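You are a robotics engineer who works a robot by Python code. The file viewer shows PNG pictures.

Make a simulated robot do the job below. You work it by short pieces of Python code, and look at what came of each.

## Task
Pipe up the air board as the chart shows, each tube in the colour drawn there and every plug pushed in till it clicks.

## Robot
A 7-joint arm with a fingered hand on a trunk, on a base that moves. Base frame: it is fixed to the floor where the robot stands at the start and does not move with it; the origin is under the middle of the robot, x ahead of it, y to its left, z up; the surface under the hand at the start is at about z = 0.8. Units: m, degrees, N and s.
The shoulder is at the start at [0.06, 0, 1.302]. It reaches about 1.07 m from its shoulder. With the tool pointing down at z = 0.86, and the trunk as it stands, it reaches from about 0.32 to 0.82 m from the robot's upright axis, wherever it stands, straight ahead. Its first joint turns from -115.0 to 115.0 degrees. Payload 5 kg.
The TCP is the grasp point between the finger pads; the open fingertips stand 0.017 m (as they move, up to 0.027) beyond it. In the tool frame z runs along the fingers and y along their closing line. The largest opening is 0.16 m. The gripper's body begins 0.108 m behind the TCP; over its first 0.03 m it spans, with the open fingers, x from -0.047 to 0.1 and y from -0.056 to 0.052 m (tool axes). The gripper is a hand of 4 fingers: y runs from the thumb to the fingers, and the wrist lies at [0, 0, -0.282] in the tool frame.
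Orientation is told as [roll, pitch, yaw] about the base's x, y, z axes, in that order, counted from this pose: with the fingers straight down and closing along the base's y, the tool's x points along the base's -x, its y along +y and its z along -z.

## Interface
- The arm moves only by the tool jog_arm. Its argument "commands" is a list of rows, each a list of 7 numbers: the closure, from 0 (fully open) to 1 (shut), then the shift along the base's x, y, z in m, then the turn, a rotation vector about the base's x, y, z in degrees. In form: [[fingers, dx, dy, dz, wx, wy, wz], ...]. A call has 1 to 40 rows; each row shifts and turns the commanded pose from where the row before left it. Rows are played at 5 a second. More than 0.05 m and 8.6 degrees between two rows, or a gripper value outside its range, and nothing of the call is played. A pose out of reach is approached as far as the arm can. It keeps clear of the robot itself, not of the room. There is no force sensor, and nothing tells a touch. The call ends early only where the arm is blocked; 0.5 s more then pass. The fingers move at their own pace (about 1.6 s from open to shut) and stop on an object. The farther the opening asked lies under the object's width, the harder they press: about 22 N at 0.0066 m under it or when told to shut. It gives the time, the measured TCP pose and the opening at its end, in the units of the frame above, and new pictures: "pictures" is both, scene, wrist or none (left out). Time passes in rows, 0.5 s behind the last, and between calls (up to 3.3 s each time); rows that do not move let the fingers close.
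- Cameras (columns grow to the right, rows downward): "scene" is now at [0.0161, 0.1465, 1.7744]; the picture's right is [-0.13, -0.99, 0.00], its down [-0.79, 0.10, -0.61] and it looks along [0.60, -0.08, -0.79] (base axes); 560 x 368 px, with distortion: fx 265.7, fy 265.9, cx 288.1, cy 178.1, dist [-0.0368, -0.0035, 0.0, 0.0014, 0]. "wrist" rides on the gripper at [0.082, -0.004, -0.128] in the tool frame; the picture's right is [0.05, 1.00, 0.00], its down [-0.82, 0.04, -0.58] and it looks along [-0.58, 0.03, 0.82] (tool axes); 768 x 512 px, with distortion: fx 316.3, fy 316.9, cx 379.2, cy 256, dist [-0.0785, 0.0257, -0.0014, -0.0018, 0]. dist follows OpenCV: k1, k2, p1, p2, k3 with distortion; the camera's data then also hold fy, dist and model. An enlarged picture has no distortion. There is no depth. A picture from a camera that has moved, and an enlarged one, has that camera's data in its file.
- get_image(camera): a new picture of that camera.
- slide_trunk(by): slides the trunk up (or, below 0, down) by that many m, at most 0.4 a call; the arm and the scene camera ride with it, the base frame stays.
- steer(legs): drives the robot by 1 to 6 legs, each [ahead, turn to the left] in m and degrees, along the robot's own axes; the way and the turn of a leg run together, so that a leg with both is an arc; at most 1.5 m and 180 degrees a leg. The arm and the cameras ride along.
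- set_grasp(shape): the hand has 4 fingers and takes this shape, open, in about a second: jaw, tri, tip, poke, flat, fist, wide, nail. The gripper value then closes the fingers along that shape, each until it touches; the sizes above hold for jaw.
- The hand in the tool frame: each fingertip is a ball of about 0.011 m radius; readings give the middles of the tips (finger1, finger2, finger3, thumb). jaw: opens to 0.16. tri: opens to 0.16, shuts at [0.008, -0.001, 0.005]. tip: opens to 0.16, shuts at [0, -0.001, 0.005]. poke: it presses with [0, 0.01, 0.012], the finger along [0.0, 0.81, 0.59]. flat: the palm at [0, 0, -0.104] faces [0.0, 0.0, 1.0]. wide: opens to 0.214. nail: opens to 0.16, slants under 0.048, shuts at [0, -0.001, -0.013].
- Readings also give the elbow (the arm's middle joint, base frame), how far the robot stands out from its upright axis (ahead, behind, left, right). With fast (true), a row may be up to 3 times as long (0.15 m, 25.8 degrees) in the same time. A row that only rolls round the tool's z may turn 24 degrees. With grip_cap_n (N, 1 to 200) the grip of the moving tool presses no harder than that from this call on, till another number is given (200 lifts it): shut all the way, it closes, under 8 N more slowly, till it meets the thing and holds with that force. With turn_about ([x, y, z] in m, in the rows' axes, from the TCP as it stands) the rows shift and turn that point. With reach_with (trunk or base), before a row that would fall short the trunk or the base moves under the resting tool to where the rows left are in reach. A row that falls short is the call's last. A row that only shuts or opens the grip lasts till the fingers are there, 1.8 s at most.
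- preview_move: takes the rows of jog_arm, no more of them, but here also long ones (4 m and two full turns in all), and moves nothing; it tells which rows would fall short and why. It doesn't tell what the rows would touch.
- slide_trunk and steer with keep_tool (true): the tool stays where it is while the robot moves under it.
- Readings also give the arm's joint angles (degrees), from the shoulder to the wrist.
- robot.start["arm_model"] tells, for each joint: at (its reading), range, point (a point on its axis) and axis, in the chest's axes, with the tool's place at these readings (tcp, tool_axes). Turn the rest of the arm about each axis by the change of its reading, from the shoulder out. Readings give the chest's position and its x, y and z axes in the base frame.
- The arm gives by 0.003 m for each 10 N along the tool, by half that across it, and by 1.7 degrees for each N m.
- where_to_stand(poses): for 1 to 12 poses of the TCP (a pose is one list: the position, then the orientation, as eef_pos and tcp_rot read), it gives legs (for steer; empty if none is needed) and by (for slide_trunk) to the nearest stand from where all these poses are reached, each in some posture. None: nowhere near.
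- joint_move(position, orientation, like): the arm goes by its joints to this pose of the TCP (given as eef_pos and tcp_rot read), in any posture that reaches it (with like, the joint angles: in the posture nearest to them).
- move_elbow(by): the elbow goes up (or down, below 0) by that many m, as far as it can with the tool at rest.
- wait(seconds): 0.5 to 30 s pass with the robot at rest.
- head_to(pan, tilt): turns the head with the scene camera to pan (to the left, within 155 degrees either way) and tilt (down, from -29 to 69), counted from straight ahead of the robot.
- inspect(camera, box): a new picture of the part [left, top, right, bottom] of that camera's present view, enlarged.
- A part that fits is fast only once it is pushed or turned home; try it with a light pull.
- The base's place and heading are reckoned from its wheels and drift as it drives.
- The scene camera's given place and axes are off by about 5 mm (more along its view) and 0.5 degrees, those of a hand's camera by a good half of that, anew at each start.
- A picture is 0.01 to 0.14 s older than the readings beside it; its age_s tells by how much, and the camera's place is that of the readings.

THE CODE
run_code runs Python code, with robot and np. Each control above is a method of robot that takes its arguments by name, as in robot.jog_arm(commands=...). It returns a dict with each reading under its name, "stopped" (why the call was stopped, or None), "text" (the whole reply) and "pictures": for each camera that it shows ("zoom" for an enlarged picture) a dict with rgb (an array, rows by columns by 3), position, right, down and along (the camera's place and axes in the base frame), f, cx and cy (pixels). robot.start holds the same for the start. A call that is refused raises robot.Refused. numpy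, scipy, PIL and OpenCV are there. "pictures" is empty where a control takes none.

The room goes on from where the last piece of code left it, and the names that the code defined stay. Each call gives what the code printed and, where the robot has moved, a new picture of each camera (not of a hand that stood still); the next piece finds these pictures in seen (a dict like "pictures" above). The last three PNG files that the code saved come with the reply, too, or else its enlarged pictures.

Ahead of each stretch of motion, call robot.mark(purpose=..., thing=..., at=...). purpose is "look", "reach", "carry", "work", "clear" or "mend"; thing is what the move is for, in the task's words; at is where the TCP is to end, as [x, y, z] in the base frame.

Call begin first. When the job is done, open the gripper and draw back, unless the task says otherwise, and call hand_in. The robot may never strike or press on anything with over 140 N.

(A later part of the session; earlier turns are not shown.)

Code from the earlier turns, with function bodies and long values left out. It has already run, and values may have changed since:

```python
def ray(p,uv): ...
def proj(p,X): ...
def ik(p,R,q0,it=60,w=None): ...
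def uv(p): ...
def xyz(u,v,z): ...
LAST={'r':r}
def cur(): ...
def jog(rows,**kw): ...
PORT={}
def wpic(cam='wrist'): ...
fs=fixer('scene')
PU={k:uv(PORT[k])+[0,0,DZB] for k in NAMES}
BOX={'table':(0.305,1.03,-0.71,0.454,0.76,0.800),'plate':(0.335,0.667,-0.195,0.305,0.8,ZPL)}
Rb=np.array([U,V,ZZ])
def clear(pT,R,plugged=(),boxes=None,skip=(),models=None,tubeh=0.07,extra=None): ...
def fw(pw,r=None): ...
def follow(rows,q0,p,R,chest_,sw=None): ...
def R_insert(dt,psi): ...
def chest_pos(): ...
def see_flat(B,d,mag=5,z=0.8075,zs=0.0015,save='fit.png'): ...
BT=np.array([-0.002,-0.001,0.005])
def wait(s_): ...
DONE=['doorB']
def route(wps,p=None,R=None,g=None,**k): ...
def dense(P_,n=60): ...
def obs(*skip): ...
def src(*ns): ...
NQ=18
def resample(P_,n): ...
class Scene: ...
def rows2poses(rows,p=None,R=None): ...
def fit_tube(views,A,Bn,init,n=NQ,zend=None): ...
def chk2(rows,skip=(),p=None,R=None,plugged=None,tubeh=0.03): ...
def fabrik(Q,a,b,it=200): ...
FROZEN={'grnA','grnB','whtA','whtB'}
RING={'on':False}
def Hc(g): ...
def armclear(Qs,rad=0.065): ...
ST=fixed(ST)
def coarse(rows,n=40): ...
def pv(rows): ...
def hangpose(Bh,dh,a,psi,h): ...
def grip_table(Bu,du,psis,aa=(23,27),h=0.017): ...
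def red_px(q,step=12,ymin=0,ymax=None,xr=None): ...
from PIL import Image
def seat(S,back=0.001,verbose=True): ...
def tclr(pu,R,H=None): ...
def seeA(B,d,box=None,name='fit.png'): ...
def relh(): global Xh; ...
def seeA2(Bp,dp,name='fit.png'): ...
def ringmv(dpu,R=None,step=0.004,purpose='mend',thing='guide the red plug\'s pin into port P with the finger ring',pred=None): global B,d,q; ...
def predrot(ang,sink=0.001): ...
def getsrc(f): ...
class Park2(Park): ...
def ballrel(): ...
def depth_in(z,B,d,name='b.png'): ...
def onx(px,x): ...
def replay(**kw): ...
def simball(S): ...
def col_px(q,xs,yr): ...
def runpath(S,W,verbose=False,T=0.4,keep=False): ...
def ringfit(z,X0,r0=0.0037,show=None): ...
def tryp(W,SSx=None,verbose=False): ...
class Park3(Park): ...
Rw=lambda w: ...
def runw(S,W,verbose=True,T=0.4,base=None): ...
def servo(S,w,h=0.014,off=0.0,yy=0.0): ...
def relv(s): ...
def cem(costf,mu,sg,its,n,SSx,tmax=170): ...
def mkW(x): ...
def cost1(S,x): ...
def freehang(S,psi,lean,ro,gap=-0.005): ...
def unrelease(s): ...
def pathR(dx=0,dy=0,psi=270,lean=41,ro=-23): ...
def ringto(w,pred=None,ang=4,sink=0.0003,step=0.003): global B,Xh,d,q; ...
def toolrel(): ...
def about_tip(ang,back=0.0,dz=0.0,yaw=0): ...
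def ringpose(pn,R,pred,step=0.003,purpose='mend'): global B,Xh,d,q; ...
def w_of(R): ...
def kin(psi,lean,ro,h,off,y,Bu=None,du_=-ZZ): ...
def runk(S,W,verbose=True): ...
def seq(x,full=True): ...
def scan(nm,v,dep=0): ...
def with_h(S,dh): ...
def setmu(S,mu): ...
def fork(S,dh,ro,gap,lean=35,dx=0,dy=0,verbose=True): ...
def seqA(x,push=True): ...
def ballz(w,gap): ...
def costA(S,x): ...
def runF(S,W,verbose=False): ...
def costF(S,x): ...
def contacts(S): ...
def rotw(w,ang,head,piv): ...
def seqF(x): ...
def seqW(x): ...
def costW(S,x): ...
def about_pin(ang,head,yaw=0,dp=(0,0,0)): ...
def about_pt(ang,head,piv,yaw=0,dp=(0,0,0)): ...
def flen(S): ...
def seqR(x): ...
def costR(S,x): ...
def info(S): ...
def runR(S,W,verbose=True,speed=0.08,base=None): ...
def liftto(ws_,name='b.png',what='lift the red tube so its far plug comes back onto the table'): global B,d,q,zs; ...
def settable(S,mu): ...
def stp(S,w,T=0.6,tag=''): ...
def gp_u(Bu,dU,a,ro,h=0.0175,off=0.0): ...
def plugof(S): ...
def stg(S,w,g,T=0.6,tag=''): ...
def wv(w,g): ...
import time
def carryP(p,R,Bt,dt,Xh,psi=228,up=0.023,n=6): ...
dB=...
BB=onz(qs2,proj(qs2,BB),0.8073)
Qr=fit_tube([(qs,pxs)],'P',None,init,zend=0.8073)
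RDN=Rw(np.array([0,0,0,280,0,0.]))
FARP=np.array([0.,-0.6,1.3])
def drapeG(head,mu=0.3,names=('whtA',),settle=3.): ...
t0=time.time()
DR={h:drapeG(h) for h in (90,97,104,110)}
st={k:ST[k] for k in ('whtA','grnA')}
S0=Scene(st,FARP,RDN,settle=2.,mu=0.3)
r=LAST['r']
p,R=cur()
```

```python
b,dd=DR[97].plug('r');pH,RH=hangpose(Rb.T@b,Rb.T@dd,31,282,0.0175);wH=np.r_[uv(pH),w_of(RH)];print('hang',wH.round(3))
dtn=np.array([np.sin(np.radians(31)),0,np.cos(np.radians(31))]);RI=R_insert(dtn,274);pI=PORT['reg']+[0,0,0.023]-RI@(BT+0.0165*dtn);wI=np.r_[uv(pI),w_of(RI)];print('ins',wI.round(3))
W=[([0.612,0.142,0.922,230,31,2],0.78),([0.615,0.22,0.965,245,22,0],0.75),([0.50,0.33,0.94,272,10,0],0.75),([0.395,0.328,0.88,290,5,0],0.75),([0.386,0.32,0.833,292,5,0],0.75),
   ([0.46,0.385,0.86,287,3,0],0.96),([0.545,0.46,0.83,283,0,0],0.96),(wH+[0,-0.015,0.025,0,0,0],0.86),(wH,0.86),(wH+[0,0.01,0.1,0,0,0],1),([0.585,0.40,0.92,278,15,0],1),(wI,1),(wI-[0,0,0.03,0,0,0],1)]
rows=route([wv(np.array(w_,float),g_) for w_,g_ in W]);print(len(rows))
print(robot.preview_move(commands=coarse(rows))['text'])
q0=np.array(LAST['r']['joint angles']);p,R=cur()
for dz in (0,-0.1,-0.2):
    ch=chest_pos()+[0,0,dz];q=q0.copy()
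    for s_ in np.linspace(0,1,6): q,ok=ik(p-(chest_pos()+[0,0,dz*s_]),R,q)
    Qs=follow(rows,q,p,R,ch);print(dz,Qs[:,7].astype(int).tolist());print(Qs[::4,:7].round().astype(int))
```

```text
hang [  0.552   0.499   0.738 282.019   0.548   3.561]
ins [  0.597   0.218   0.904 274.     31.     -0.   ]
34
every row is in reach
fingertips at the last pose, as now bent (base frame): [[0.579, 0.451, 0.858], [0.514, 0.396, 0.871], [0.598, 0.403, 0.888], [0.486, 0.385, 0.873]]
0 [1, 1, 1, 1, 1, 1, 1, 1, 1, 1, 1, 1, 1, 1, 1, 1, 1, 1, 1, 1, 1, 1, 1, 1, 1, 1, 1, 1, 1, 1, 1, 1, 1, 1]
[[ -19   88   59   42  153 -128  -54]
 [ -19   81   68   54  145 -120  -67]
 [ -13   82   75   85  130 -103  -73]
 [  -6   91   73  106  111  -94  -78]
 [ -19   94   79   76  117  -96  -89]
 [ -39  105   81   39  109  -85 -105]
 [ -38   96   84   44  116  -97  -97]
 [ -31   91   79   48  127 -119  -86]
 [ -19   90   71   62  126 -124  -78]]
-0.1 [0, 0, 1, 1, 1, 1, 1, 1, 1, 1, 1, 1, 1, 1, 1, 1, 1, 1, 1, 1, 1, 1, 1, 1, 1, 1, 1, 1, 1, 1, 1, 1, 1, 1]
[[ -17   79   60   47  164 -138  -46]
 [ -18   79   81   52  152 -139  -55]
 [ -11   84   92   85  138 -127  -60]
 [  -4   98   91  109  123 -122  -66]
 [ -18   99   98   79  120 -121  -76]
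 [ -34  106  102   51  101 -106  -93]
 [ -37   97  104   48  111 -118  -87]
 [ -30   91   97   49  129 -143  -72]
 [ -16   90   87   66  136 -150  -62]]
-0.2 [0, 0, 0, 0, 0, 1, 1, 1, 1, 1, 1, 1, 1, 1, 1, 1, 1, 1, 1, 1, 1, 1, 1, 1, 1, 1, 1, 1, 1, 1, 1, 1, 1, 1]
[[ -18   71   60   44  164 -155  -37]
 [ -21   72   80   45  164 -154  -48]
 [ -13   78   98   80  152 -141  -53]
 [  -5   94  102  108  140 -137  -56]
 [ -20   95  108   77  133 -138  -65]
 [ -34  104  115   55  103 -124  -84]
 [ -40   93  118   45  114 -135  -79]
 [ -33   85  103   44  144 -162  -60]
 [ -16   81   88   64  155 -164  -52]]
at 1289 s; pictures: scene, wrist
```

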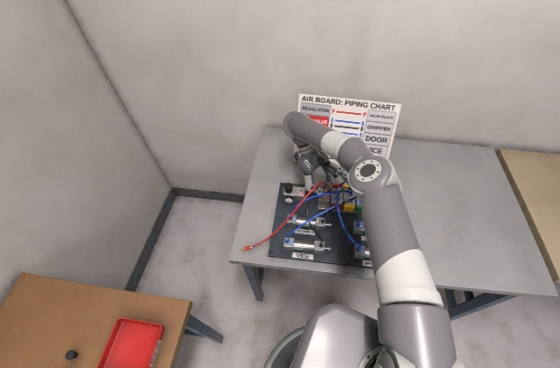

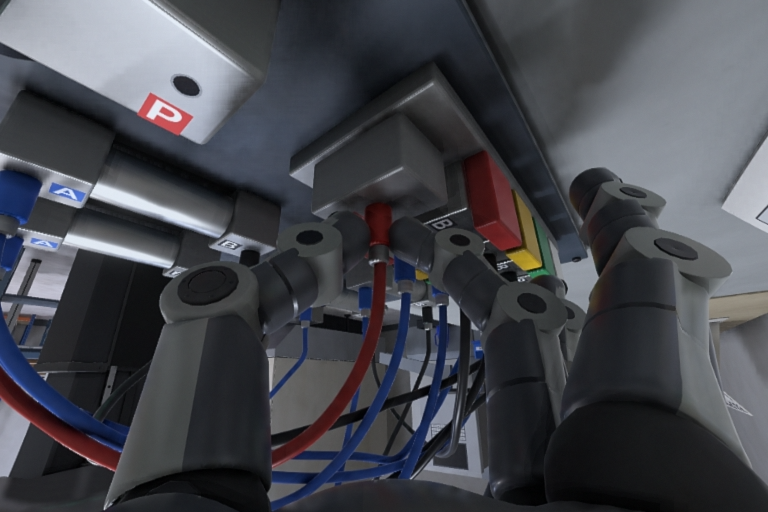

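```python
Qd=dense(np.vstack([Qr,uv(BB)]),120)
def rclr(rows,Q=None,p=None,R=None):
    Q=Qd if Q is None else Q;o=[];o2=[];T=obs()
    for row,(pu_,Ru_) in zip(rows,rows2poses(rows,p,R)):
        A=np.vstack(list(Hc(min(row[0],0.93)).values()));C=pu_+A[:,:3]@Ru_.T
        o.append((np.linalg.norm(C[:,None]-Q[None],axis=2).min(1)-A[:,3]).min()-0.003);o2.append((np.linalg.norm(C[:,None]-T[None],axis=2).min(1)-A[:,3]).min()-0.003)
    print(' red',' '.join('%d'%round(x*1e3) for x in o));print(' others',' '.join('%d'%round(x*1e3) for x in o2))
p,R=cur()
rel=[[0.84,0,0,-0.003,0,0,0]]
p1=p+[0,0,-0.003]
W1=[(np.r_[uv(p1-0.022*R[:,2]+0.004*R[:,0]),w_of(R)],0.8),([0.626,0.165,0.935,234,30,2],0.76),([0.60,0.27,0.955,252,20,0],0.74),([0.49,0.345,0.925,277,11,0],0.72),([0.392,0.352,0.868,292,8,0],0.72)]
rows1=rel+route([wv(np.array(w_,float),g_) for w_,g_ in W1],p=p1,R=R,g=0.84,step=0.035,rstep=7)
pv(rows1);chk2(rows1);rclr(rows1)
Qs=follow(rows1,np.array(LAST['r']['joint angles']),p,R,chest_pos());armclear(Qs)
print(np.round(rows1,3))
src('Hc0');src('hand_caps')
```

```text
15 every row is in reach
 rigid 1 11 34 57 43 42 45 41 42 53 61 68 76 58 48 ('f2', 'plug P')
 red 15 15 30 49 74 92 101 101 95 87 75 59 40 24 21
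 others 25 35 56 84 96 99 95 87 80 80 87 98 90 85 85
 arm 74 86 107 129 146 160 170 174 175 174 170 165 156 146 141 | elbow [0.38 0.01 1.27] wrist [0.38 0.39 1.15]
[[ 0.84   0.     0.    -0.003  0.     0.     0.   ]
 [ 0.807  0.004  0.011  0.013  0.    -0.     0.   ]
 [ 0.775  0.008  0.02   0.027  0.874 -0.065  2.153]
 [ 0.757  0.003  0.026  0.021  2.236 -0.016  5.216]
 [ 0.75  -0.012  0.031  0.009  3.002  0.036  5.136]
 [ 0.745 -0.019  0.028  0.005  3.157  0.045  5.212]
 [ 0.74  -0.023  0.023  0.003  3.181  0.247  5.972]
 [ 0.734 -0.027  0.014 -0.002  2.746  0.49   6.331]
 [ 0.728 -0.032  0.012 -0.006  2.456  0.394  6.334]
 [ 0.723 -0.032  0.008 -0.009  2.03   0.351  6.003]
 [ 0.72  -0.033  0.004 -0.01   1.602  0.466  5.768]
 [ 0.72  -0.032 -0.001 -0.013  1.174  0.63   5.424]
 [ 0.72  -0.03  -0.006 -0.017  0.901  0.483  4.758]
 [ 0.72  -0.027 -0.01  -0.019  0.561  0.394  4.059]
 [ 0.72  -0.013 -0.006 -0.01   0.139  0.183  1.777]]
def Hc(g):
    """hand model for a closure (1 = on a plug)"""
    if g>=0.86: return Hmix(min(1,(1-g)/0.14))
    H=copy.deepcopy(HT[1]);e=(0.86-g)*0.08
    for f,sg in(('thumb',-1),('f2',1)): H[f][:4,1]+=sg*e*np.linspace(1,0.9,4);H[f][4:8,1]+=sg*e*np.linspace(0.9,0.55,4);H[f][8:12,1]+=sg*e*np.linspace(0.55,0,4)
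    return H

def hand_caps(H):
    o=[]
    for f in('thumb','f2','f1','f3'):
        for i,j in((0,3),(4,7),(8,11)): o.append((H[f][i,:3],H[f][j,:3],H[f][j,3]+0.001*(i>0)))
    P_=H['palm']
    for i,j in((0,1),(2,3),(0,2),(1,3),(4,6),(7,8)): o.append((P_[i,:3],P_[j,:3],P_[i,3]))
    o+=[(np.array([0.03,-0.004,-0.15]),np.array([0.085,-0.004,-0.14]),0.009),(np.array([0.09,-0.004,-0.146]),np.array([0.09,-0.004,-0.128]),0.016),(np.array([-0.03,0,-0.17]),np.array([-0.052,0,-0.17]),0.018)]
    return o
at 1289 s; pictures: scene, wrist
```

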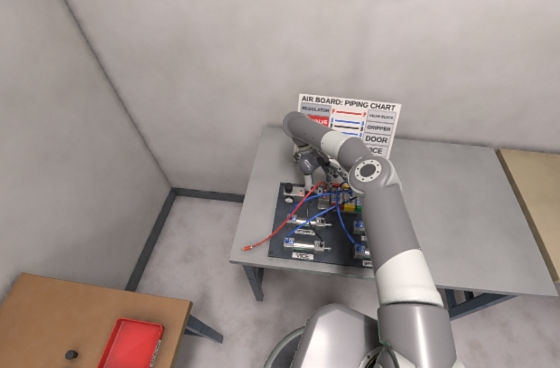

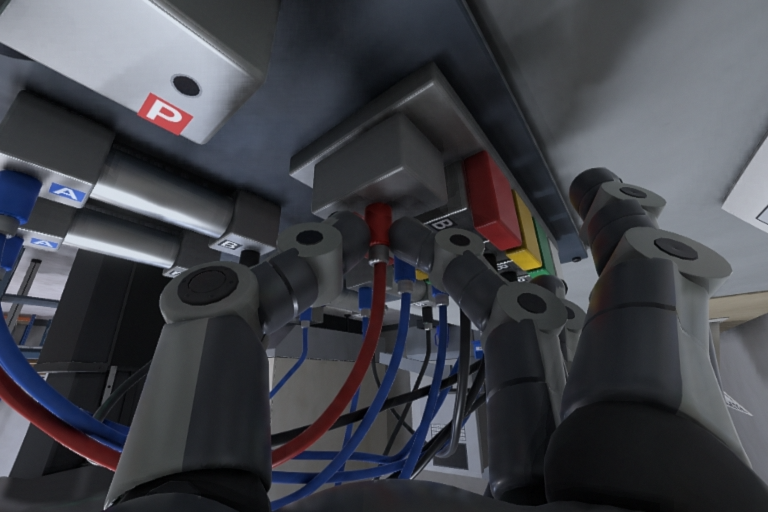

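```python
def Hring(g):
    RING['on']=True
    try: return Hc(g)
    finally: RING['on']=False
def sweep(Wl,mu=0.3,verbose=True,hand_mu=None,Q=None):
    st={k:ST[k] for k in ('whtA','grnA')};st['r']=('P',None,Qr if Q is None else Q)
    w0,g0=Wl[0];w0=np.array(w0,float);S=Scene(st,w0[:3]+[0,0,0.0],Rw(w0),settle=0.1,mu=mu,H=Hring(g0))
    rows=route([wv(np.array(w_,float),g_) for w_,g_ in Wl[1:]],p=xyz(*w0[:3]),R=Rb.T@Rw(w0),g=g0,step=0.025,rstep=6);g=g0
    for i,(row,(pu_,Ru_)) in enumerate(zip(rows,rows2poses(rows,xyz(*w0[:3]),Rb.T@Rw(w0)))):
        pp=S.d.mocap_pos[0].copy()
        for j in range(1,5):
            S.hand(Hring(g+(row[0]-g)*j/4));S.go(pp+(pu_-pp)*j/4,Ru_,0.05)
        g=row[0];b,dd=S.plug('r');Qn=(dense(S.pts('r'),200)-pu_)@Ru_;k=np.argmin(np.abs(Qn[:,0])+(np.linalg.norm(Qn,axis=1)>0.09))
        if verbose: print(i,'g %.2f'%g,pu_.round(3),'B',b.round(3),'head %.0f droop %.0f'%(np.degrees(np.arctan2(dd[1],dd[0]))%360,np.degrees(np.arcsin(-dd[2]))),'in ring y,z',(Qn[k,1:]*1e3).round(),'rest %.0f mm'%((199-k)/199*460),'F %.2f'%S.read()[2])
    S.rest(2.);b,dd=S.plug('r');print('end B',b.round(3),'head %.0f droop %.0f'%(np.degrees(np.arctan2(dd[1],dd[0]))%360,np.degrees(np.arcsin(-dd[2]))))
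    return S,rows
WL=[([0.392,0.352,0.868,292,8,0],0.72),([0.388,0.322,0.835,294,8,0],0.76),([0.388,0.322,0.835,294,8,0],0.96),([0.41,0.34,0.865,292,7,0],0.96),([0.48,0.405,0.875,287,4,0],0.96),([0.54,0.455,0.84,283,2,0],0.96),([0.552,0.478,0.795,282,1,0],0.96),([0.553,0.487,0.768,282,1,0],0.84)]
t0=time.time();S1,rws=sweep(WL);print(time.time()-t0)
```

```text
0 g 0.72 [0.391 0.344 0.859] B [0.353 0.372 0.805] head 96 droop 33 in ring y,z [-37.  26.] rest 23 mm F 0.00
1 g 0.73 [0.389 0.328 0.842] B [0.352 0.37  0.806] head 99 droop 18 in ring y,z [-30.  16.] rest 30 mm F 0.21
2 g 0.96 [0.394 0.327 0.846] B [0.353 0.371 0.805] head 99 droop 27 in ring y,z [-35.   9.] rest 37 mm F 0.00
3 g 0.96 [0.407 0.337 0.863] B [0.353 0.371 0.805] head 97 droop 32 in ring y,z [-51.  22.] rest 37 mm F 0.00
4 g 0.96 [0.424 0.352 0.869] B [0.353 0.371 0.805] head 97 droop 32 in ring y,z [-70.  33.] rest 28 mm F 0.00
5 g 0.96 [0.44  0.368 0.872] B [0.353 0.371 0.805] head 97 droop 32 in ring y,z [-89.  44.] rest 14 mm F 0.00
6 g 0.96 [0.457 0.384 0.874] B [0.353 0.371 0.805] head 97 droop 32 in ring y,z [-108.   53.] rest 0 mm F 0.00
7 g 0.96 [0.475 0.4   0.875] B [0.353 0.371 0.805] head 97 droop 32 in ring y,z [-129.   55.] rest 0 mm F 0.00
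8 g 0.96 [0.492 0.415 0.873] B [0.353 0.371 0.805] head 97 droop 32 in ring y,z [-150.   54.] rest 0 mm F 0.00
9 g 0.96 [0.51  0.428 0.866] B [0.353 0.371 0.805] head 97 droop 32 in ring y,z [-170.   47.] rest 0 mm F 0.00
10 g 0.96 [0.527 0.441 0.855] B [0.353 0.371 0.805] head 97 droop 32 in ring y,z [-189.   36.] rest 0 mm F 0.00
11 g 0.96 [0.54  0.454 0.841] B [0.353 0.371 0.805] head 97 droop 32 in ring y,z [-203.   22.] rest 0 mm F 0.00
12 g 0.96 [0.547 0.466 0.822] B [0.353 0.371 0.805] head 97 droop 32 in ring y,z [-212.    3.] rest 0 mm F 0.00
13 g 0.96 [0.551 0.476 0.801] B [0.353 0.371 0.805] head 97 droop 32 in ring y,z [-218.  -18.] rest 0 mm F 0.00
14 g 0.91 [0.553 0.484 0.779] B [0.353 0.371 0.805] head 97 droop 32 in ring y,z [-221.  -40.] rest 0 mm F 0.00
15 g 0.84 [0.553 0.487 0.768] B [0.353 0.371 0.805] head 97 droop 32 in ring y,z [-222.  -51.] rest 0 mm F 0.00
end B [0.353 0.372 0.805] head 97 droop 32
9.422029733657837
at 1289 s; pictures: none, as the robot has not moved
```

```python
WL2=[([0.388,0.315,0.838,294,8,0],0.96),([0.41,0.335,0.868,292,7,0],0.96),([0.48,0.405,0.875,287,4,0],0.96),([0.54,0.455,0.84,283,2,0],0.96),([0.552,0.478,0.795,282,1,0],0.96),([0.553,0.487,0.768,282,1,0],0.84)]
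t0=time.time();S1,rws=sweep(WL2);print(time.time()-t0)
WL3=[([0.388,0.315,0.838,294,8,0],0.96),([0.42,0.33,0.875,292,7,0],0.96),([0.50,0.385,0.895,287,4,0],0.96),([0.55,0.43,0.865,283,2,0],0.96),([0.555,0.47,0.805,282,1,0],0.96),([0.555,0.487,0.768,282,1,0],0.84)]
S2,rws=sweep(WL3)
```

```text
0 g 0.96 [0.393 0.319 0.848] B [0.344 0.381 0.804] head 116 droop 48 in ring y,z [-16. -33.] rest 74 mm F 0.00
1 g 0.96 [0.405 0.33  0.865] B [0.345 0.381 0.804] head 132 droop 49 in ring y,z [-12. -21.] rest 79 mm F 0.04
2 g 0.96 [0.422 0.346 0.87 ] B [0.347 0.383 0.804] head 154 droop 48 in ring y,z [ -9. -18.] rest 83 mm F 0.00
3 g 0.96 [0.438 0.363 0.873] B [0.348 0.384 0.805] head 174 droop 38 in ring y,z [ 1. -7.] rest 90 mm F 0.07
4 g 0.96 [0.455 0.381 0.874] B [0.354 0.391 0.805] head 184 droop 35 in ring y,z [ 1. -7.] rest 99 mm F 0.22
5 g 0.96 [0.472 0.397 0.875] B [0.373 0.416 0.805] head 181 droop 36 in ring y,z [ 1. -7.] rest 99 mm F 0.11
6 g 0.96 [0.49  0.413 0.874] B [0.395 0.443 0.805] head 173 droop 36 in ring y,z [-1. -5.] rest 95 mm F 0.25
7 g 0.96 [0.508 0.427 0.867] B [0.497 0.495 0.768] head 93 droop 61 in ring y,z [-4. -4.] rest 95 mm F 0.04
8 g 0.96 [0.525 0.44  0.856] B [0.526 0.512 0.763] head 82 droop 59 in ring y,z [-4. -5.] rest 95 mm F 0.79
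9 g 0.96 [0.539 0.453 0.842] B [0.497 0.517 0.762] head 127 droop 52 in ring y,z [-2. -4.] rest 83 mm F 0.00
10 g 0.96 [0.546 0.466 0.823] B [0.551 0.533 0.754] head 81 droop 52 in ring y,z [-2. -6.] rest 72 mm F 0.28
11 g 0.96 [0.551 0.475 0.802] B [0.534 0.529 0.748] head 108 droop 49 in ring y,z [-1. -6.] rest 51 mm F 1.17
12 g 0.91 [0.553 0.484 0.779] B [0.556 0.499 0.71 ] head 87 droop 67 in ring y,z [ 2. 34.] rest 9 mm F 0.00
13 g 0.84 [0.553 0.487 0.768] B [0.545 0.511 0.718] head 100 droop 57 in ring y,z [-4. 11.] rest 16 mm F 0.00
end B [0.549 0.507 0.717] head 96 droop 59
7.247429847717285
0 g 0.96 [0.394 0.317 0.848] B [0.344 0.381 0.804] head 115 droop 47 in ring y,z [-17. -34.] rest 76 mm F 0.00
1 g 0.96 [0.409 0.324 0.867] B [0.345 0.381 0.804] head 130 droop 50 in ring y,z [-14. -27.] rest 88 mm F 0.06
2 g 0.96 [0.427 0.334 0.878] B [0.346 0.382 0.804] head 147 droop 48 in ring y,z [-10. -21.] rest 99 mm F 0.00
3 g 0.96 [0.447 0.346 0.886] B [0.348 0.384 0.804] head 165 droop 40 in ring y,z [ -1. -10.] rest 109 mm F 0.00
4 g 0.96 [0.467 0.36  0.891] B [0.349 0.385 0.805] head 178 droop 35 in ring y,z [-0. -5.] rest 123 mm F 0.09
5 g 0.96 [0.486 0.374 0.894] B [0.362 0.398 0.805] head 181 droop 34 in ring y,z [-1. -5.] rest 129 mm F 0.15
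6 g 0.96 [0.505 0.389 0.895] B [0.385 0.424 0.805] head 177 droop 35 in ring y,z [-2. -4.] rest 127 mm F 0.22
7 g 0.96 [0.524 0.403 0.888] B [0.405 0.446 0.805] head 174 droop 33 in ring y,z [-1. -5.] rest 127 mm F 0.52
8 g 0.96 [0.541 0.417 0.877] B [0.522 0.494 0.754] head 101 droop 65 in ring y,z [-3. -5.] rest 123 mm F 1.18
9 g 0.96 [0.551 0.433 0.862] B [0.589 0.501 0.761] head 46 droop 57 in ring y,z [-3. -7.] rest 106 mm F 0.39
10 g 0.96 [0.554 0.448 0.843] B [0.499 0.514 0.758] head 138 droop 50 in ring y,z [-0. -6.] rest 97 mm F 0.33
11 g 0.96 [0.555 0.46  0.823] B [0.569 0.524 0.746] head 69 droop 56 in ring y,z [-1. -7.] rest 76 mm F 0.06
12 g 0.96 [0.555 0.472 0.801] B [0.531 0.526 0.748] head 116 droop 47 in ring y,z [-0. -5.] rest 53 mm F 0.00
13 g 0.89 [0.555 0.482 0.779] B [0.566 0.495 0.709] head 75 droop 68 in ring y,z [ 8. 40.] rest 2 mm F 0.00
14 g 0.84 [0.555 0.487 0.768] B [0.545 0.512 0.721] head 103 droop 55 in ring y,z [-4.  9.] rest 16 mm F 0.00
end B [0.553 0.507 0.717] head 96 droop 60
at 1289 s; pictures: none, as the robot has not moved
```

```python
p,R=cur()
robot.mark(purpose='clear',thing='the red plug seated in port P',at=list(map(float,p+[0,0,-0.003])))
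r=jog([[0.84,0,0,-0.003,0,0,0]],grip_cap_n=12);print(r['opening'])
if r['opening']<0.018: r=wait(0.5)
rws=rows1[1:]
robot.mark(purpose='reach',thing='the red tube near its free plug',at=list(map(float,xyz(0.392,0.352,0.868))))
r=jog(rws,grip_cap_n=12)
qs=fs(robot.inspect(camera='scene',box=[215,165,365,265])['pictures']['zoom'])
Image.fromarray(qs['rgb']).resize((1120,738),Image.LANCZOS).save('a.png')
```

```text
t 1289.8 stop None uvz [0.5957 0.1246 0.8809] rot [3.4, -32.4, -115.8] open 0.0109 q [-18.2, 89.3, 58.1, 42.9, 151.8, -126.2, -53.7] chest [-0.0755, 0.0014, 1.2563]
0.0109
t 1293.7 stop None uvz [0.3923 0.3504 0.8703] rot [0.1, -7.8, -50.2] open 0.0437 q [-12.8, 88.2, 73.0, 100.7, 115.4, -96.3, -76.5] chest [-0.0759, 0.0002, 1.2658]
at 1294 s; pictures: scene, wrist, a.png
```

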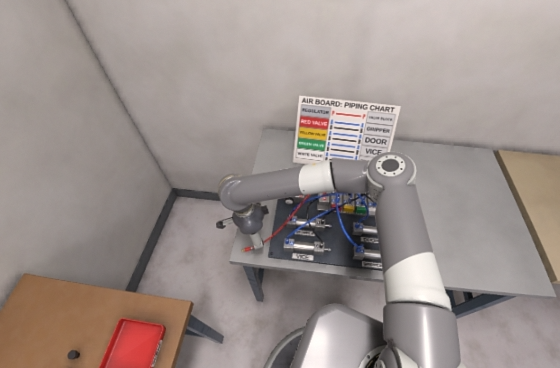

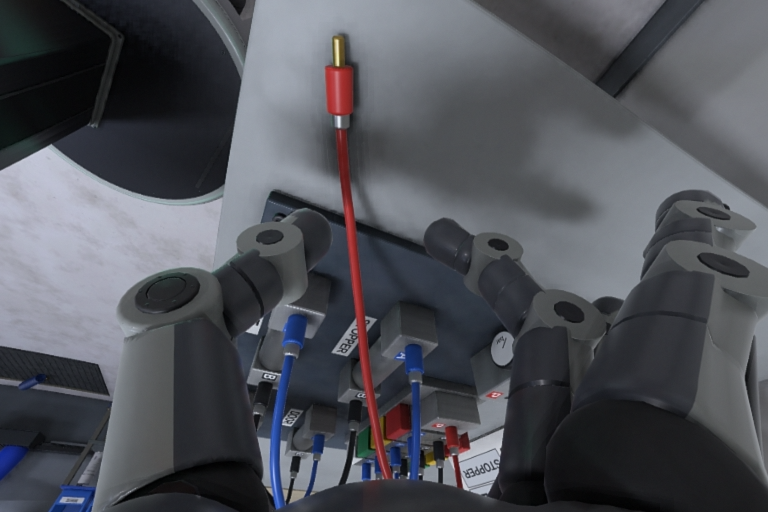

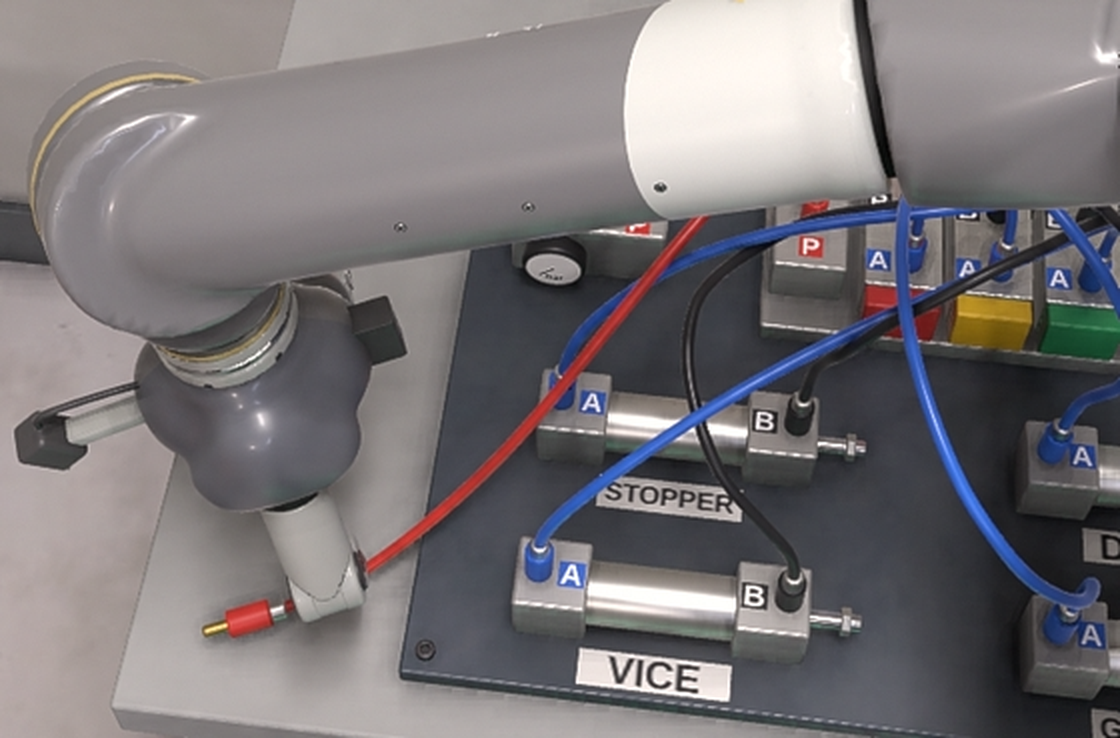

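```python
w=fw(wpic())
pw=red_px(w,step=22,ymin=140,ymax=480,xr=(325,400));print(pw.tolist())
ps=np.array([(372,565),(400,545),(450,502),(500,452),(550,397),(600,340),(650,283),(700,222)])/2
imr=qs['rgb'].astype(float);sat=imr[...,0]-0.5*(imr[...,1]+imr[...,2]);ps2=[]
for x,y in ps:
    x=int(x);col=sat[int(y)-10:int(y)+11,x];m=np.clip(col-0.5*col.max(),0,None);ps2.append((x,int(y)-10+(m*np.arange(21)).sum()/m.sum()))
ps2=np.array(ps2);print(ps2.round(1).tolist())
Qr2=fit_tube([(qs,ps2),(w,pw[:,:2])],'P',None,Qr,zend=0.8073);print(Qr2[8:].round(3))
b_,d_,yaw_,q_=see_flat(BB,dB,mag=5)
for c in pw[:9]:
    o_,rr=ray(w,c[:2]);best=None
    for zz in np.arange(0.80,0.93,0.0005):
        X=o_+rr*(zz-o_[2])/rr[2];pp=proj(qs,X);e=np.abs(np.interp(pp[0],ps2[:,0],ps2[:,1])-pp[1]) if ps2[0,0]<=pp[0]<=ps2[-1,0] else 99
        if best is None or e<best[0]: best=(e,uv(X))
    print(c,round(best[0],1),best[1],'by width z %.3f'%((o_+rr*w['f']*0.006/c[2]/(rr@w['along']))[2]))
```

```text
[[341.5, 140.0, 10.0], [343.0, 162.0, 9.0], [345.0, 184.0, 9.0], [348.0, 206.0, 9.0], [350.0, 228.0, 9.0], [352.5, 250.0, 8.0], [355.0, 272.0, 9.0], [357.0, 294.0, 9.0], [359.5, 316.0, 8.0], [362.0, 338.0, 9.0], [364.0, 360.0, 9.0], [367.0, 382.0, 9.0], [371.0, 404.0, 9.0], [379.0, 448.0, 9.0], [385.0, 470.0, 9.0]]
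[[186.0, 281.4], [200.0, 271.4], [225.0, 250.8], [250.0, 227.2], [275.0, 199.1], [300.0, 168.2], [325.0, 137.5], [350.0, 110.3]]
fit cost 3.5
[[0.474 0.212 0.96 ]
 [0.458 0.226 0.944]
 [0.445 0.239 0.927]
 [0.434 0.253 0.909]
 [0.423 0.267 0.891]
 [0.412 0.282 0.873]
 [0.402 0.298 0.856]
 [0.391 0.316 0.841]
 [0.38  0.335 0.828]
 [0.369 0.355 0.817]
 [0.358 0.376 0.807]]
score 159 B [0.3501 0.3969 0.8075] d [-0.3739  0.9246 -0.0723] yaw -50.0
[341.5 140.   10. ] 99 [0.365  0.3582 0.8   ] by width z 0.797
[343. 162.   9.] 99 [0.3707 0.3452 0.8   ] by width z 0.787
[345. 184.   9.] 99 [0.3773 0.331  0.8   ] by width z 0.797
[348. 206.   9.] 6.9 [0.3819 0.3291 0.82  ] by width z 0.807
[350. 228.   9.] 0.0 [0.3859 0.325  0.835 ] by width z 0.817
[352.5 250.    8. ] 0.2 [0.3918 0.3153 0.842 ] by width z 0.807
[355. 272.   9.] 0.1 [0.3976 0.3061 0.85  ] by width z 0.837
[357. 294.   9.] 0.1 [0.403  0.2971 0.8585] by width z 0.847
[359.5 316.    8. ] 0.2 [0.4089 0.2878 0.867 ] by width z 0.841
at 1294 s; pictures: fit.png
```

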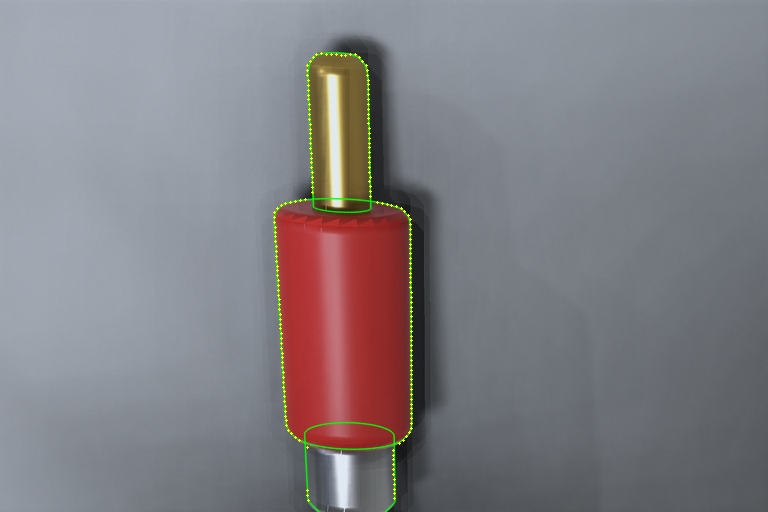

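```python
Qr=Qr2;Qd=dense(np.vstack([Qr,uv(b_)]),120)
wA=np.array([0.400,0.303,0.839,297,8,0.])
rowsA=route([wv(np.array([0.396,0.322,0.85,295,8,0.]),0.74),wv(wA,0.78)],step=0.022,rstep=6)
chk2(rowsA);rclr(rowsA)
WL4=[(wA,0.96),([0.418,0.326,0.868,294,7,0],0.96),([0.485,0.397,0.878,288,4,0],0.96),([0.54,0.449,0.85,284,2,0],0.96),([0.553,0.473,0.808,282,1,0],0.96)]
S1,rowsS=sweep(WL4+[([0.553,0.474,0.806,282,1,0],0.8)])
rowsS=route([wv(np.array(w_,float),g_) for w_,g_ in WL4[1:]],p=xyz(*wA[:3]),R=Rb.T@Rw(wA),g=0.96,step=0.02,rstep=6)
chk2(rowsS+[[0.8,0,0,0,0,0,0]],p=xyz(*wA[:3]),R=Rb.T@Rw(wA));pv(rowsA+rowsS)
print(np.round(rowsS,3))
```

```text
rigid 41 26 16 11 ('thumb', 'plate')
 red 20 11 12 16
 others 76 59 43 35
0 g 0.96 [0.404 0.308 0.848] B [0.342 0.399 0.805] head 113 droop 35 in ring y,z [-18. -34.] rest 99 mm F 0.01
1 g 0.96 [0.414 0.321 0.865] B [0.342 0.4   0.804] head 123 droop 42 in ring y,z [-16. -30.] rest 104 mm F 0.00
2 g 0.96 [0.428 0.337 0.871] B [0.344 0.401 0.804] head 139 droop 41 in ring y,z [-12. -21.] rest 102 mm F 0.03
3 g 0.96 [0.443 0.354 0.874] B [0.345 0.403 0.805] head 156 droop 37 in ring y,z [ -6. -13.] rest 104 mm F 0.00
4 g 0.96 [0.459 0.371 0.877] B [0.346 0.404 0.805] head 171 droop 31 in ring y,z [-0. -5.] rest 111 mm F 0.31
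5 g 0.96 [0.475 0.387 0.878] B [0.358 0.416 0.805] head 176 droop 30 in ring y,z [-1. -4.] rest 113 mm F 0.11
6 g 0.96 [0.491 0.403 0.878] B [0.378 0.438 0.805] head 174 droop 31 in ring y,z [-2. -3.] rest 111 mm F 0.21
7 g 0.96 [0.508 0.418 0.873] B [0.434 0.481 0.777] head 146 droop 49 in ring y,z [-3. -3.] rest 109 mm F 0.48
8 g 0.96 [0.524 0.432 0.864] B [0.565 0.499 0.761] head 39 droop 56 in ring y,z [-4. -5.] rest 109 mm F 0.46
9 g 0.96 [0.538 0.446 0.853] B [0.479 0.515 0.766] head 137 droop 49 in ring y,z [-2. -4.] rest 99 mm F 0.06
10 g 0.96 [0.546 0.459 0.836] B [0.549 0.522 0.756] head 81 droop 58 in ring y,z [-2. -5.] rest 76 mm F 0.09
11 g 0.96 [0.551 0.469 0.816] B [0.53  0.532 0.758] head 110 droop 47 in ring y,z [-1. -6.] rest 62 mm F 0.00
12 g 0.80 [0.553 0.474 0.806] B [0.551 0.48  0.714] head 87 droop 76 in ring y,z [-3. 63.] rest 0 mm F 0.00
end B [0.545 0.501 0.725] head 97 droop 59
 rigid 19 34 44 52 59 61 62 62 58 52 43 33 20 11 10 9 ('thumb', 'table')
19 every row is in reach
[[ 0.96   0.002  0.005  0.008  0.142  0.141 -0.667]
 [ 0.96   0.004  0.012  0.015  0.319  0.302 -1.345]
 [ 0.96   0.006  0.016  0.008  0.424  0.387 -1.515]
 [ 0.96   0.008  0.018  0.003  0.466  0.399 -1.337]
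 [ 0.96   0.008  0.018  0.002  0.471  0.385 -1.186]
 [ 0.96   0.009  0.017  0.002  0.468  0.371 -1.111]
 [ 0.96   0.009  0.017  0.001  0.46   0.354 -1.081]
 [ 0.96   0.009  0.017 -0.     0.443  0.327 -1.086]
 [ 0.96   0.01   0.017 -0.003  0.403  0.284 -0.989]
 [ 0.96   0.01   0.016 -0.006  0.378  0.256 -0.911]
 [ 0.96   0.009  0.015 -0.008  0.378  0.248 -0.9  ]
 [ 0.96   0.006  0.015 -0.011  0.408  0.261 -0.969]
 [ 0.96   0.003  0.012 -0.015  0.37   0.23  -0.872]
 [ 0.96   0.002  0.009 -0.017  0.306  0.181 -0.709]
 [ 0.96   0.     0.004 -0.009  0.141  0.079 -0.321]]
at 1294 s; pictures: scene, wrist
```

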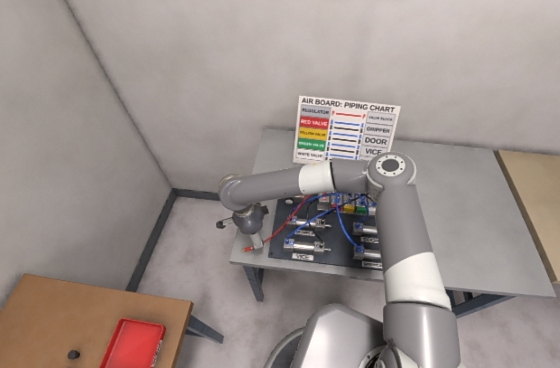

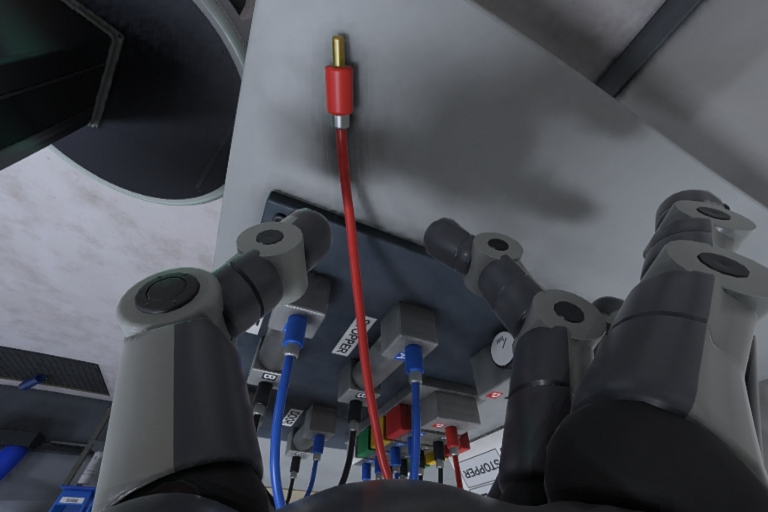

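```python
robot.mark(purpose='reach',thing='the red tube near its free plug',at=list(map(float,xyz(*wA[:3]))))
r=jog(rowsA+[[0.97,0,0,0,0,0,0]],grip_cap_n=8)
print(r['opening'])
```

```text
t 1296.7 stop None uvz [0.4012 0.3041 0.8396] rot [0.0, -8.1, -45.0] open 0.0054 q [-6.7, 90.4, 70.4, 104.6, 109.5, -94.0, -83.6] chest [-0.076, 0.0003, 1.2658]
0.0054
at 1297 s; pictures: scene, wrist
```

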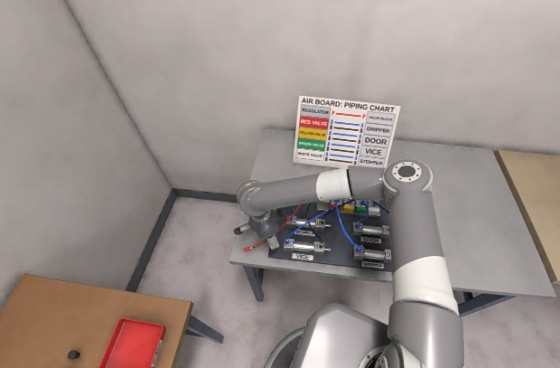

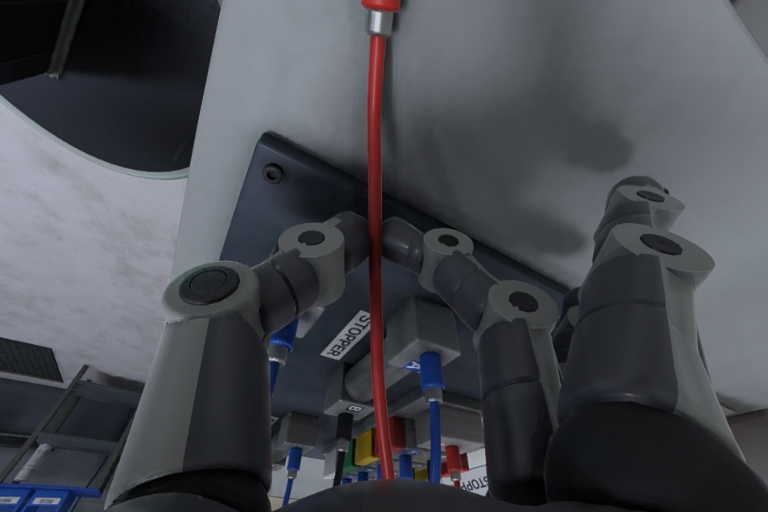

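```python
p,R=cur()
rowsS=route([wv(np.array(w_,float),1.0) for w_,g_ in WL4[1:]],g=1.0,step=0.02,rstep=6)
robot.mark(purpose='carry',thing='the free end of the red tube to the table edge, to take its plug there',at=list(map(float,xyz(0.553,0.473,0.808))))
r=jog([[1,0,0,0,0,0,0]]+rowsS,grip_cap_n=8)
qs=fs(robot.inspect(camera='scene',box=[195,155,345,255])['pictures']['zoom'])
Image.fromarray(qs['rgb']).resize((1120,738),Image.LANCZOS).save('a.png')
```

```text
t 1300.4 stop None uvz [0.5522 0.4731 0.8062] rot [-0.1, -1.0, -59.8] open 0.0048 q [-37.0, 100.6, 79.6, 40.7, 117.0, -90.7, -104.6] chest [-0.0755, 0.0004, 1.2671]
at 1300 s; pictures: scene, wrist, a.png
```

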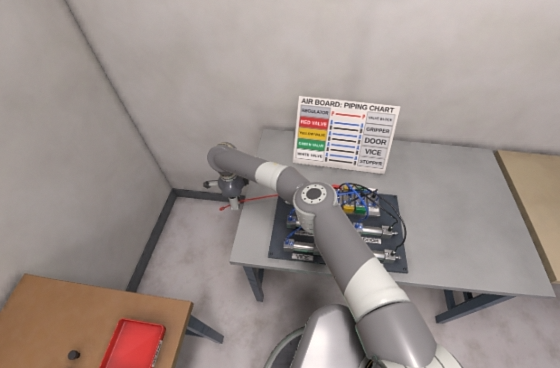

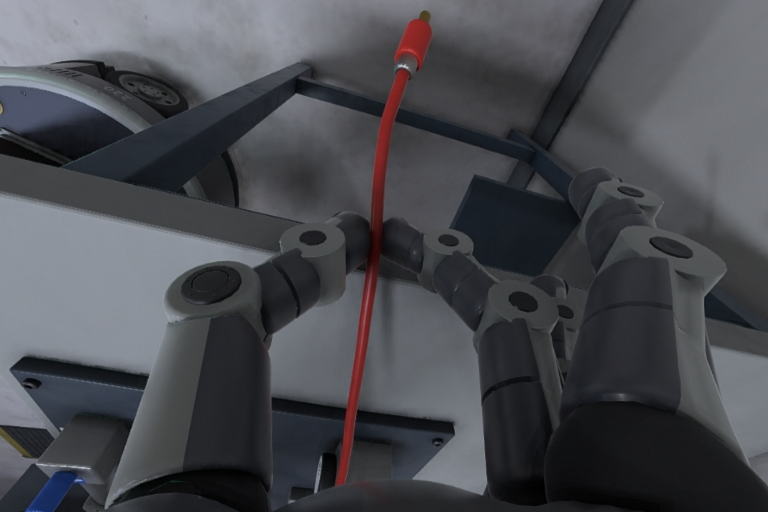

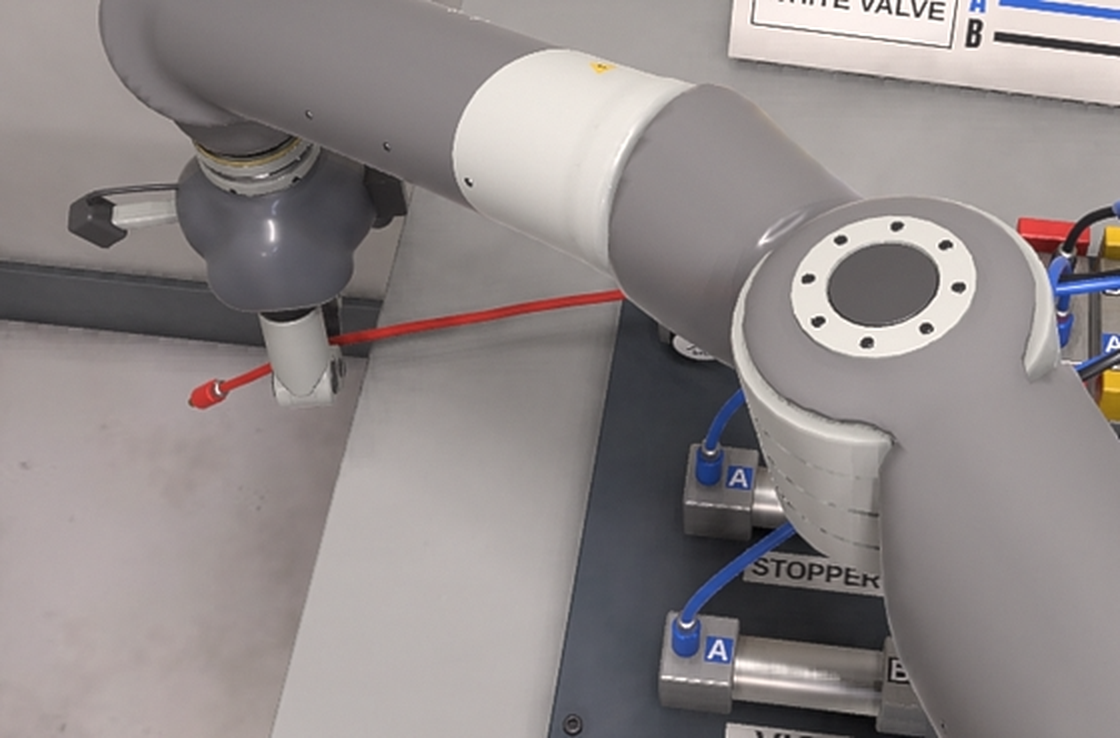

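```python
rowsO=route([wv(np.array([0.553,0.481,0.797,282,1,0.]),0.88),wv(np.array([0.553,0.490,0.785,282,1,1.]),0.8)],step=0.008,rstep=6)
print(np.round(rowsO,3));chk2(rowsO)
robot.mark(purpose='reach',thing='the free red plug hanging at the table edge',at=list(map(float,xyz(0.553,0.490,0.785))))
r=jog(rowsO,grip_cap_n=8)
```

```text
[[ 0.961 -0.     0.002 -0.003  0.005 -0.009 -0.079]
 [ 0.895 -0.001  0.004 -0.005  0.032 -0.055 -0.11 ]
 [ 0.848 -0.001  0.004 -0.005  0.099 -0.172 -0.012]
 [ 0.812 -0.001  0.004 -0.005  0.254 -0.44   0.001]
 [ 0.8   -0.001  0.002 -0.003  0.16  -0.277  0.002]]
 rigid 11 15 16 20 21 ('thumb', 'table')
t 1301.8 stop None uvz [0.5523 0.4917 0.7856] rot [0.9, -1.1, -60.2] open 0.0311 q [-42.6, 102.6, 79.8, 32.1, 116.1, -88.2, -107.9] chest [-0.0764, 0.0007, 1.2685]
at 1302 s; pictures: scene, wrist
```

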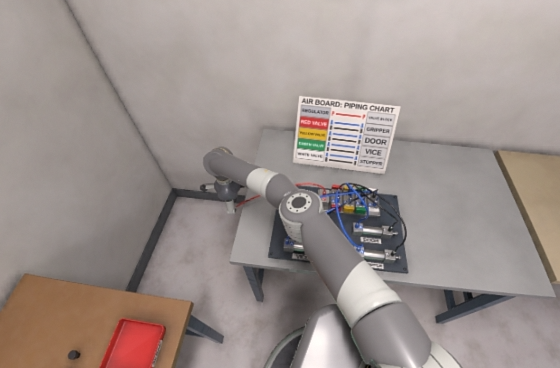

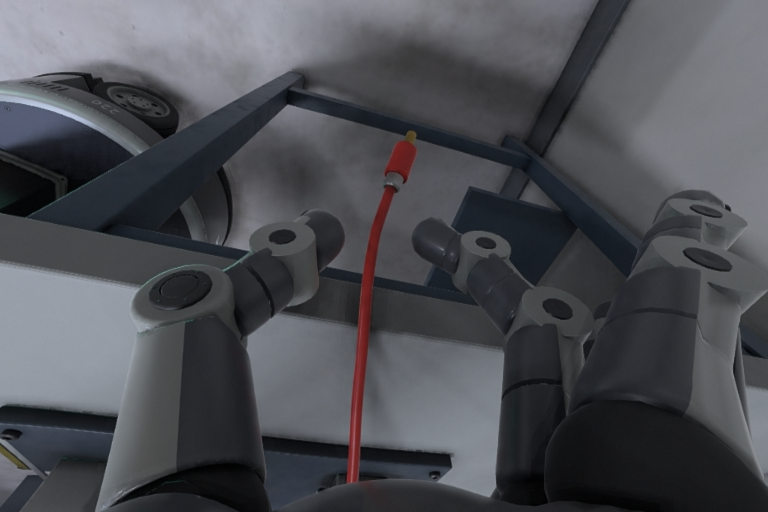

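```python
w=fw(wpic());Image.fromarray(w['rgb']).save('a.png')
im=w['rgb'].astype(float);sat=im[...,0]-0.5*(im[...,1]+im[...,2]);m=sat>35;m[260:]=0
ys=np.where(m.sum(1)>12)[0];print(ys.min(),ys.max(),m.sum(1).max())
y0=ys.min()+4;x0=np.where(m[y0])[0].mean();o_,rr=ray(w,(x0,y0));Bg=o_+rr*(0.725-o_[2])/rr[2];print(uv(Bg))
dg=Rb.T@np.array([0.1,0.55,-0.83]);dg/=np.linalg.norm(dg)
LAST['r'].pop('pictures',None)
B,d,q=seeA2(Bg,dg);toolrel()
B,d,q=seeA2(B,d);toolrel()
print(robot.get_image(camera='wrist')['text'][:200])
```

```text
143 173 26
[0.5609 0.5193 0.725 ]
sc 115 B [0.5637 0.5162 0.7191] head 70 droop 55 tip-P mm [ -25.7  402.9 -152.4] ring [0.5523 0.4917 0.7856]
in hand: a 32 skew 17 h 67.1 off -11.3 y -3.1
sc 116 B [0.5637 0.5162 0.7192] head 70 droop 55 tip-P mm [ -25.7  402.9 -152.3] ring [0.5523 0.4917 0.7856]
in hand: a 32 skew 17 h 67.1 off -11.1 y -3.1
taken
at 1302 s; pictures: a.png, fit.png
```

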